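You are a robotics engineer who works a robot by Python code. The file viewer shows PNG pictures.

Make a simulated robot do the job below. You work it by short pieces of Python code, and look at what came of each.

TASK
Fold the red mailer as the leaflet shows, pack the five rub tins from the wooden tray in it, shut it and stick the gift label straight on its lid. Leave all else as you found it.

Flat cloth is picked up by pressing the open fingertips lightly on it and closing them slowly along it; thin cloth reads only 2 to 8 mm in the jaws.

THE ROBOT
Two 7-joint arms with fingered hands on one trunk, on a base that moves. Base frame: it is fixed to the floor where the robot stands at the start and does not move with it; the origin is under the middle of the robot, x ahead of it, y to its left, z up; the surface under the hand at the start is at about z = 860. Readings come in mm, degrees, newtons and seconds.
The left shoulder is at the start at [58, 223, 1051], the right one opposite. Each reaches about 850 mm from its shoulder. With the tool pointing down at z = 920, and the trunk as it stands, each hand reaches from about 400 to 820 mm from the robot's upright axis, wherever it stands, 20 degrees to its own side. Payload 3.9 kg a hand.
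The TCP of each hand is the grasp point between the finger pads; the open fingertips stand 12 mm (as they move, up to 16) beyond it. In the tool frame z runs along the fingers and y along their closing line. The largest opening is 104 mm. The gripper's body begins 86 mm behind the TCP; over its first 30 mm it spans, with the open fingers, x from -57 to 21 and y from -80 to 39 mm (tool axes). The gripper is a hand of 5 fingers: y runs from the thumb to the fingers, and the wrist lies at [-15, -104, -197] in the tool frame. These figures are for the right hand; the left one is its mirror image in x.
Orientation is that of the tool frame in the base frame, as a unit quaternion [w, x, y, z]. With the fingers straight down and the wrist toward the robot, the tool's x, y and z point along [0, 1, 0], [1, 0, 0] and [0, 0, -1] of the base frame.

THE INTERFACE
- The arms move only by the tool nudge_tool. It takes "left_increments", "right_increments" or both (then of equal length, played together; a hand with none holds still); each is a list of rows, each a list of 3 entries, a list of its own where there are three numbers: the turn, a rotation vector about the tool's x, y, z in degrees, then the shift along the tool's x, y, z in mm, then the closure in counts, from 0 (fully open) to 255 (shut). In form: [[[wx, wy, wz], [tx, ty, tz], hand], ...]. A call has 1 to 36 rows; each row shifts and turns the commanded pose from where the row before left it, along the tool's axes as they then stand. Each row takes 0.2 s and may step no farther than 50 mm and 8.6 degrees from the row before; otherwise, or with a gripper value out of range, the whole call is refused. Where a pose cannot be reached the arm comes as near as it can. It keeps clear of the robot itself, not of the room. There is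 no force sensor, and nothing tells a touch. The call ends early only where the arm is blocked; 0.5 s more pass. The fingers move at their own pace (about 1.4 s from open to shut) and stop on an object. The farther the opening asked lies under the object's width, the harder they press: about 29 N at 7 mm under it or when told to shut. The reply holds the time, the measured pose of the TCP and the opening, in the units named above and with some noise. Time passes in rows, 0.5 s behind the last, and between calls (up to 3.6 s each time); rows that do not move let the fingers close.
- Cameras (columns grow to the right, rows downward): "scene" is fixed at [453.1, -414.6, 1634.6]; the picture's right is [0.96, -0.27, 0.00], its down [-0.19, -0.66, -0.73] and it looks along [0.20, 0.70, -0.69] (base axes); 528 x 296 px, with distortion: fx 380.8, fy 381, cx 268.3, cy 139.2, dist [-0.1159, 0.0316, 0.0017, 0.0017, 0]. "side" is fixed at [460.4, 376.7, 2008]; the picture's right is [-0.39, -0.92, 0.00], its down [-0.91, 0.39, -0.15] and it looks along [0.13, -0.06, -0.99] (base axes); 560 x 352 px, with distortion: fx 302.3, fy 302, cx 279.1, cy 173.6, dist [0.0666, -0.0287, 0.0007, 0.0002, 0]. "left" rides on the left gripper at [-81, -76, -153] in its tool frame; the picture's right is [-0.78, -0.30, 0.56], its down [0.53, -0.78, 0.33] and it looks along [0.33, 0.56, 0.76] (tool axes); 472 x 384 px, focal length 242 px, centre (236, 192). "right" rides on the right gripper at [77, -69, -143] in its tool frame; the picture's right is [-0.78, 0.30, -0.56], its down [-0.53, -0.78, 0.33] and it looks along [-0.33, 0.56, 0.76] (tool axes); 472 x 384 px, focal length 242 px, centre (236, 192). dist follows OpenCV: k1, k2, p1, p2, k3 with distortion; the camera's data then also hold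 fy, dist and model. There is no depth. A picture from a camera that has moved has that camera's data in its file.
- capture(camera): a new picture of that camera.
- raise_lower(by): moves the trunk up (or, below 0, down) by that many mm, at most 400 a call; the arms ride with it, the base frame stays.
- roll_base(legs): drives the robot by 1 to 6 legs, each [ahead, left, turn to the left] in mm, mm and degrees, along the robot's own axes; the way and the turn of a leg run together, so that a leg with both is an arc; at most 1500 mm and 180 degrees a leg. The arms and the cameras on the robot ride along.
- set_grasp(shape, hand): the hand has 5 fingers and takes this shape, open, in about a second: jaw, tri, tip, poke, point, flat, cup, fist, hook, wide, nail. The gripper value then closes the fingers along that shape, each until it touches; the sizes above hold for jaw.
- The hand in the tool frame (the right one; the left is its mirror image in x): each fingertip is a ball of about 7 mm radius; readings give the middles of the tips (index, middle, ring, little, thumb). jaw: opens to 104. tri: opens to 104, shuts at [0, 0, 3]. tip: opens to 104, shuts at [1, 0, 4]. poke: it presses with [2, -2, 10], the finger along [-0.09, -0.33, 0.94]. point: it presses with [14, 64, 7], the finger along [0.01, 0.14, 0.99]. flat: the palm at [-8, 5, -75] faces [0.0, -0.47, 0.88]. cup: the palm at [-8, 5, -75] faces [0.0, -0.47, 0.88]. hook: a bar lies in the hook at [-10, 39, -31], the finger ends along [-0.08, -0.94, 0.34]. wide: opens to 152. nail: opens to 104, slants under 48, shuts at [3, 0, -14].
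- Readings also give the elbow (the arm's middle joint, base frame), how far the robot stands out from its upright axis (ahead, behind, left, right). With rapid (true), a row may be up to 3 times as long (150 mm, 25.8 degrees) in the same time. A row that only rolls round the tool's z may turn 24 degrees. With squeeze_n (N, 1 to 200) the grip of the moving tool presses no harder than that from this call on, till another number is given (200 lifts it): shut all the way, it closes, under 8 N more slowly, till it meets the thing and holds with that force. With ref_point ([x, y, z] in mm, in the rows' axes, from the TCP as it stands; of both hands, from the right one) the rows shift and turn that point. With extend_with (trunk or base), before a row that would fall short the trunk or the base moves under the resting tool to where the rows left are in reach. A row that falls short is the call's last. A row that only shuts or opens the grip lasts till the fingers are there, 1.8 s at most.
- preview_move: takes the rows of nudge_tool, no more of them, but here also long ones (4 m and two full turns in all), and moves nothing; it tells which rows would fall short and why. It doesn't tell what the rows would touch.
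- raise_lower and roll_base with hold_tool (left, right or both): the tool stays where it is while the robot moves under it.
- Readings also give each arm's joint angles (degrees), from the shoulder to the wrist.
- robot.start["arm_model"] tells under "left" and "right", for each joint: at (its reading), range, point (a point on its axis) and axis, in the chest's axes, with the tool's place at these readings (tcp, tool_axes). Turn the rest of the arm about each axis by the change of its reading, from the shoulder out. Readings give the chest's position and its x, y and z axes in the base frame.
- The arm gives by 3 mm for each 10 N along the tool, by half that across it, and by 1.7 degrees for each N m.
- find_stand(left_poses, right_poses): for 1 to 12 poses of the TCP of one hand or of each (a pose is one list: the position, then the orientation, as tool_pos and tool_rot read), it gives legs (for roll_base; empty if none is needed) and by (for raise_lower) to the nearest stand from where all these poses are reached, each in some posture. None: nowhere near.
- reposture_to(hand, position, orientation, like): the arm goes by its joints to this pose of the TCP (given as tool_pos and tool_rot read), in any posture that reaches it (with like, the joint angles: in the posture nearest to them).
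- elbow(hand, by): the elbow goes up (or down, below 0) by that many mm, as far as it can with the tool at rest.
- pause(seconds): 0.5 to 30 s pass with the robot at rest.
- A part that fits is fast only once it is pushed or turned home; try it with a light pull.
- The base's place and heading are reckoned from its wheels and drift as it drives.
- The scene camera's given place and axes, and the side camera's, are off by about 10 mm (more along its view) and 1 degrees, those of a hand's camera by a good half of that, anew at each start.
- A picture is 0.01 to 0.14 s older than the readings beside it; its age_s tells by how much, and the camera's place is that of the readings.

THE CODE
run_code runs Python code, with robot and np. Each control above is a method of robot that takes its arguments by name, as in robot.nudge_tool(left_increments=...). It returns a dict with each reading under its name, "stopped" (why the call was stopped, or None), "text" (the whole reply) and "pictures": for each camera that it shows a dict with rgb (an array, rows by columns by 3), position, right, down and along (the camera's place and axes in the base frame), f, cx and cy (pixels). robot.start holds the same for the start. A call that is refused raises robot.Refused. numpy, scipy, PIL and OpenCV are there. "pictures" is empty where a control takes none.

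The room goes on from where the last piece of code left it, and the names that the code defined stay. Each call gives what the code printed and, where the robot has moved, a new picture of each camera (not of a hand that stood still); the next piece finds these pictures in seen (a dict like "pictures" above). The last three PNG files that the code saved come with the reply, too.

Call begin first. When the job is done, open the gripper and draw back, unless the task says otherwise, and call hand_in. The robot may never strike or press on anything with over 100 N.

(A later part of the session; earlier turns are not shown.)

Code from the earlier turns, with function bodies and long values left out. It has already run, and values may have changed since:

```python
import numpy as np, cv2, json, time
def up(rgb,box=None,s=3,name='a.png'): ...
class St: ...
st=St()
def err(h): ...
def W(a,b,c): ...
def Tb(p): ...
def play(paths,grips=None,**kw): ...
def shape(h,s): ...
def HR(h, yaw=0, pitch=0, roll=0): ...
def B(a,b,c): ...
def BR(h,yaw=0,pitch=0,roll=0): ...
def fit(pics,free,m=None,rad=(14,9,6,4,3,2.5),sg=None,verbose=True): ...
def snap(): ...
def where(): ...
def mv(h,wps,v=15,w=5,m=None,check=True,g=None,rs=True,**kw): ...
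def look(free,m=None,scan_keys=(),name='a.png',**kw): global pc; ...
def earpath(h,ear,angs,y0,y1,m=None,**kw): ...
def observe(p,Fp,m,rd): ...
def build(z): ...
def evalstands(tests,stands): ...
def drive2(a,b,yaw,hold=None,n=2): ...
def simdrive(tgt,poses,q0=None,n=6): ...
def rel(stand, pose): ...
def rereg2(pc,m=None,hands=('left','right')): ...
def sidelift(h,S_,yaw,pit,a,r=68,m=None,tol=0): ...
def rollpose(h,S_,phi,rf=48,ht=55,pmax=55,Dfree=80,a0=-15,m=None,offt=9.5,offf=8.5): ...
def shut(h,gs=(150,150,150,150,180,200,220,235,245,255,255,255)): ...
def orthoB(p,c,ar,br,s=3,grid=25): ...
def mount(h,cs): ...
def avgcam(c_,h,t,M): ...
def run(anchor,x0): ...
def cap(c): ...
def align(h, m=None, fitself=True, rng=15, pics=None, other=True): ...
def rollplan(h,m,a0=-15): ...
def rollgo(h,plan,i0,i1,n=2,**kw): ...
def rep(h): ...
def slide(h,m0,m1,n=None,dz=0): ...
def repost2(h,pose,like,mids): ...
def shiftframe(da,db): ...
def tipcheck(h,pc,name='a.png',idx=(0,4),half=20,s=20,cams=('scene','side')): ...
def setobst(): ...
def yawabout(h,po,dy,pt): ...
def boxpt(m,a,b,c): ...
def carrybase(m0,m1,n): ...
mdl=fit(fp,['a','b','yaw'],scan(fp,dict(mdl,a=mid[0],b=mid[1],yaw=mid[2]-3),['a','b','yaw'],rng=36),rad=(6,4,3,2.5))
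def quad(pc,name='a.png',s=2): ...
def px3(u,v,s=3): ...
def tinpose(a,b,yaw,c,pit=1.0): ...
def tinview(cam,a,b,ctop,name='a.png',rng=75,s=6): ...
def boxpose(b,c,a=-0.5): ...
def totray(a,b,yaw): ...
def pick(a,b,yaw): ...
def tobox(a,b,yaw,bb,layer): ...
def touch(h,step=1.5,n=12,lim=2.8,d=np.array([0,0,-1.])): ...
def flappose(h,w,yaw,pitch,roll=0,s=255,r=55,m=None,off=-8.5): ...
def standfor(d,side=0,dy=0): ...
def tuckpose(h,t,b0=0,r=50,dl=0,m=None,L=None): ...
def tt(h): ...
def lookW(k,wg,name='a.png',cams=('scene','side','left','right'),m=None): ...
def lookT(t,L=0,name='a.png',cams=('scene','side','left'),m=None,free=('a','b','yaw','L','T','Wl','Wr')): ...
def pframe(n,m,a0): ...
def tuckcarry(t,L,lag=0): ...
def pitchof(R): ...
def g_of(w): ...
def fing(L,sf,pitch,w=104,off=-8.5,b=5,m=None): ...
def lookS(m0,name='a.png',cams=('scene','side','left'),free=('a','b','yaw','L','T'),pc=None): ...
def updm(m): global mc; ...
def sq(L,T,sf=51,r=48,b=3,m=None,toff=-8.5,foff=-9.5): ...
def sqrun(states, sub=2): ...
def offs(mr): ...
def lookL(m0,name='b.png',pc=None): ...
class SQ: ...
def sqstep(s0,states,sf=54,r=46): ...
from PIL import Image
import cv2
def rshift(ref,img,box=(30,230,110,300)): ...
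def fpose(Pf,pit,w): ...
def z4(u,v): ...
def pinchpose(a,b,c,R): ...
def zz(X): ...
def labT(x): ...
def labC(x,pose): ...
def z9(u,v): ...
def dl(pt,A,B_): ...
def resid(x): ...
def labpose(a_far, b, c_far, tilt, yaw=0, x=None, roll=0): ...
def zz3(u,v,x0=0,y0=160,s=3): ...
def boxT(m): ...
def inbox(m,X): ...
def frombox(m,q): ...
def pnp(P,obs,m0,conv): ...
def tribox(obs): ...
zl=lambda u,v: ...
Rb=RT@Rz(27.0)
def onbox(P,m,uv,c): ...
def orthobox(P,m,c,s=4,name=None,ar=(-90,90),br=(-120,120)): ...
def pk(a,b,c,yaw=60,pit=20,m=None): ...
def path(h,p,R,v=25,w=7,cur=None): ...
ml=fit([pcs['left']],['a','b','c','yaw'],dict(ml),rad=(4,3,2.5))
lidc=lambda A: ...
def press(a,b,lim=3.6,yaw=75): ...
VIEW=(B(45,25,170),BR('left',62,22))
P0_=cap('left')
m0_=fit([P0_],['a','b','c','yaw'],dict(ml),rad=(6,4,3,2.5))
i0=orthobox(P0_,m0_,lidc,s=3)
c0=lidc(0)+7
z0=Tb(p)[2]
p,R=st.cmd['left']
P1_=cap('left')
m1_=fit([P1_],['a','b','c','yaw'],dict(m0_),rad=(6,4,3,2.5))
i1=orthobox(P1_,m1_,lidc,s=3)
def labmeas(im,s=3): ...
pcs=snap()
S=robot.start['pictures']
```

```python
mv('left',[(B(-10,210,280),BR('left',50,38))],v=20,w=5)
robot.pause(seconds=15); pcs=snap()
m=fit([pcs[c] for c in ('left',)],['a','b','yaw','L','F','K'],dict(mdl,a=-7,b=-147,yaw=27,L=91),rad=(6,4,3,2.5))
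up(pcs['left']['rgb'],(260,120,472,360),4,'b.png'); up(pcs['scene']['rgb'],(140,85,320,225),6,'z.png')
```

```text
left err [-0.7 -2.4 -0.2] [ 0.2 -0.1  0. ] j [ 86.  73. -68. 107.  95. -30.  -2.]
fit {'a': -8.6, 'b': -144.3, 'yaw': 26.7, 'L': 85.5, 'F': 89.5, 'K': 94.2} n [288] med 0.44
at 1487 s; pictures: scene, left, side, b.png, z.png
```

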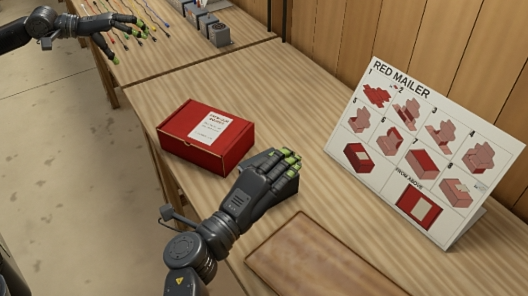

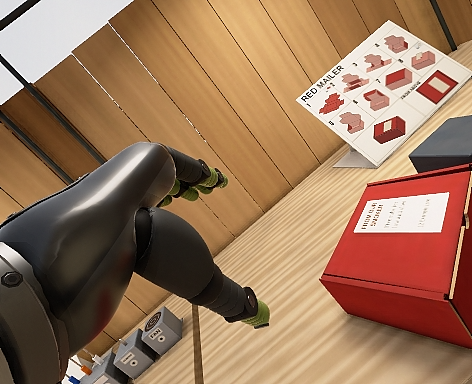

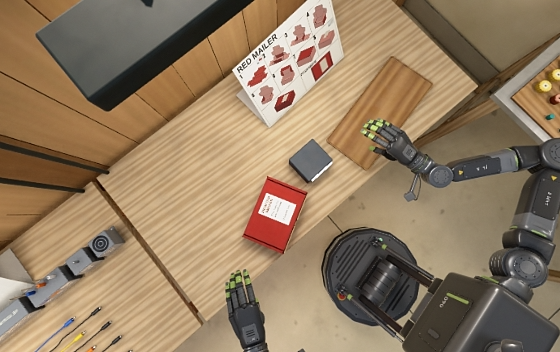

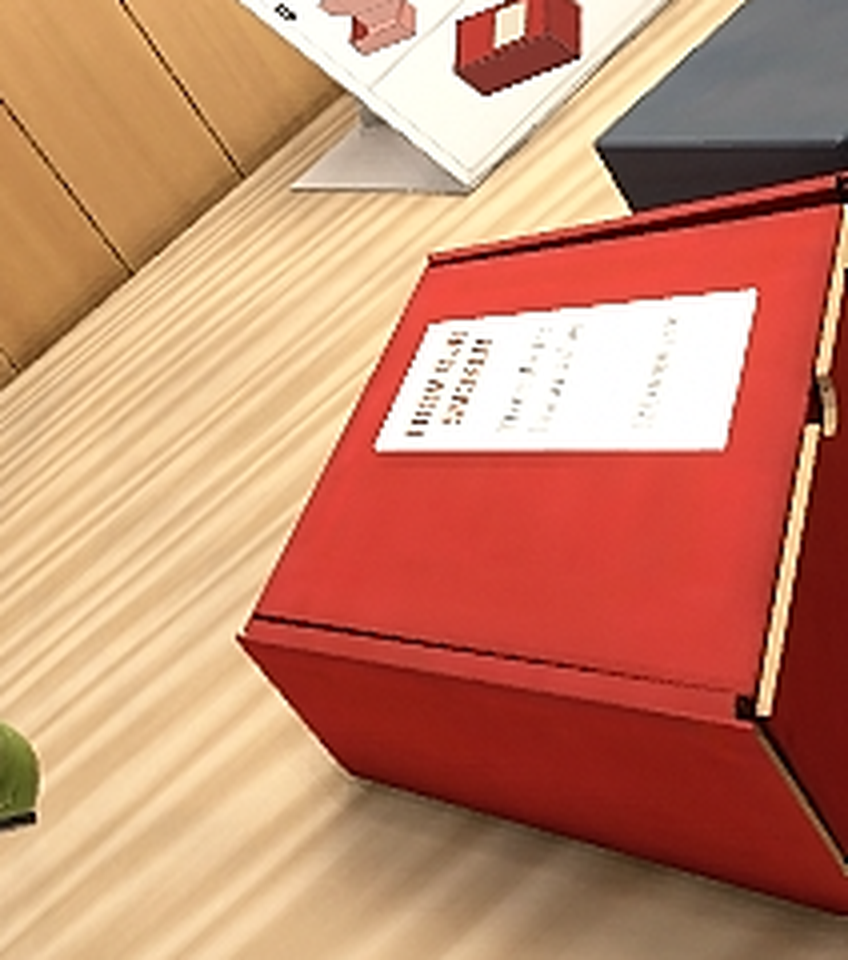

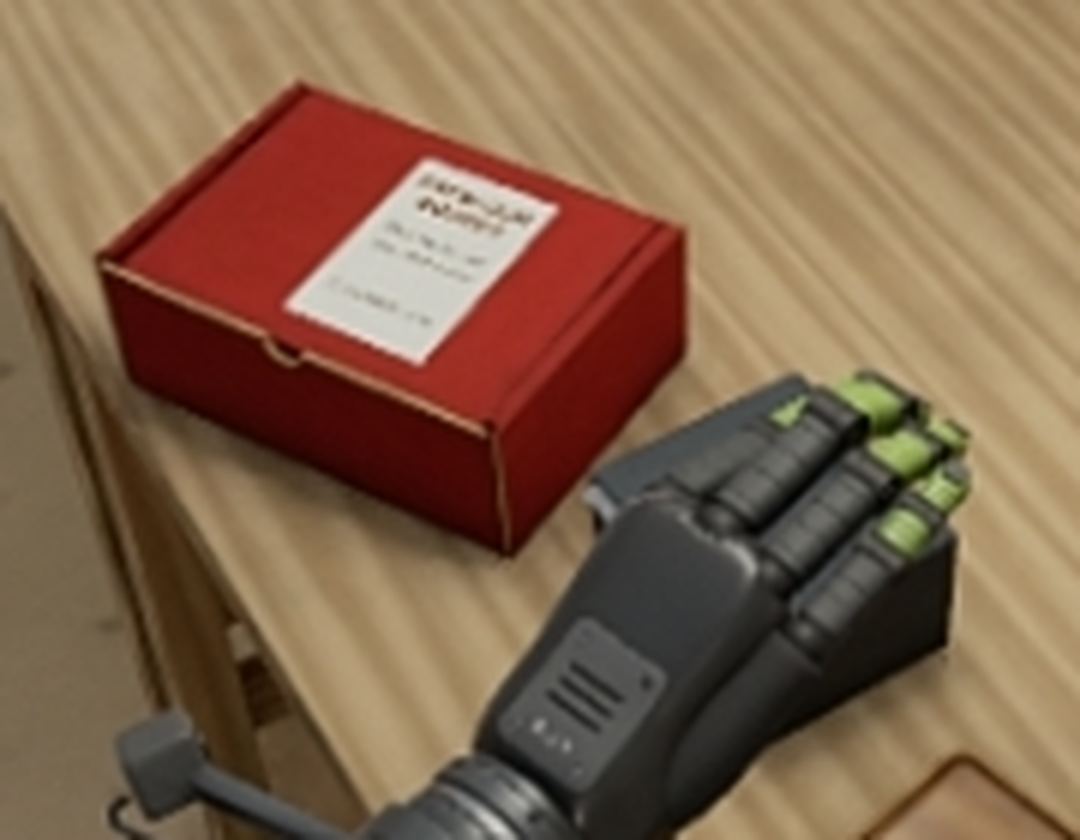

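Request:
hand_in()

```text
Handed in.
```

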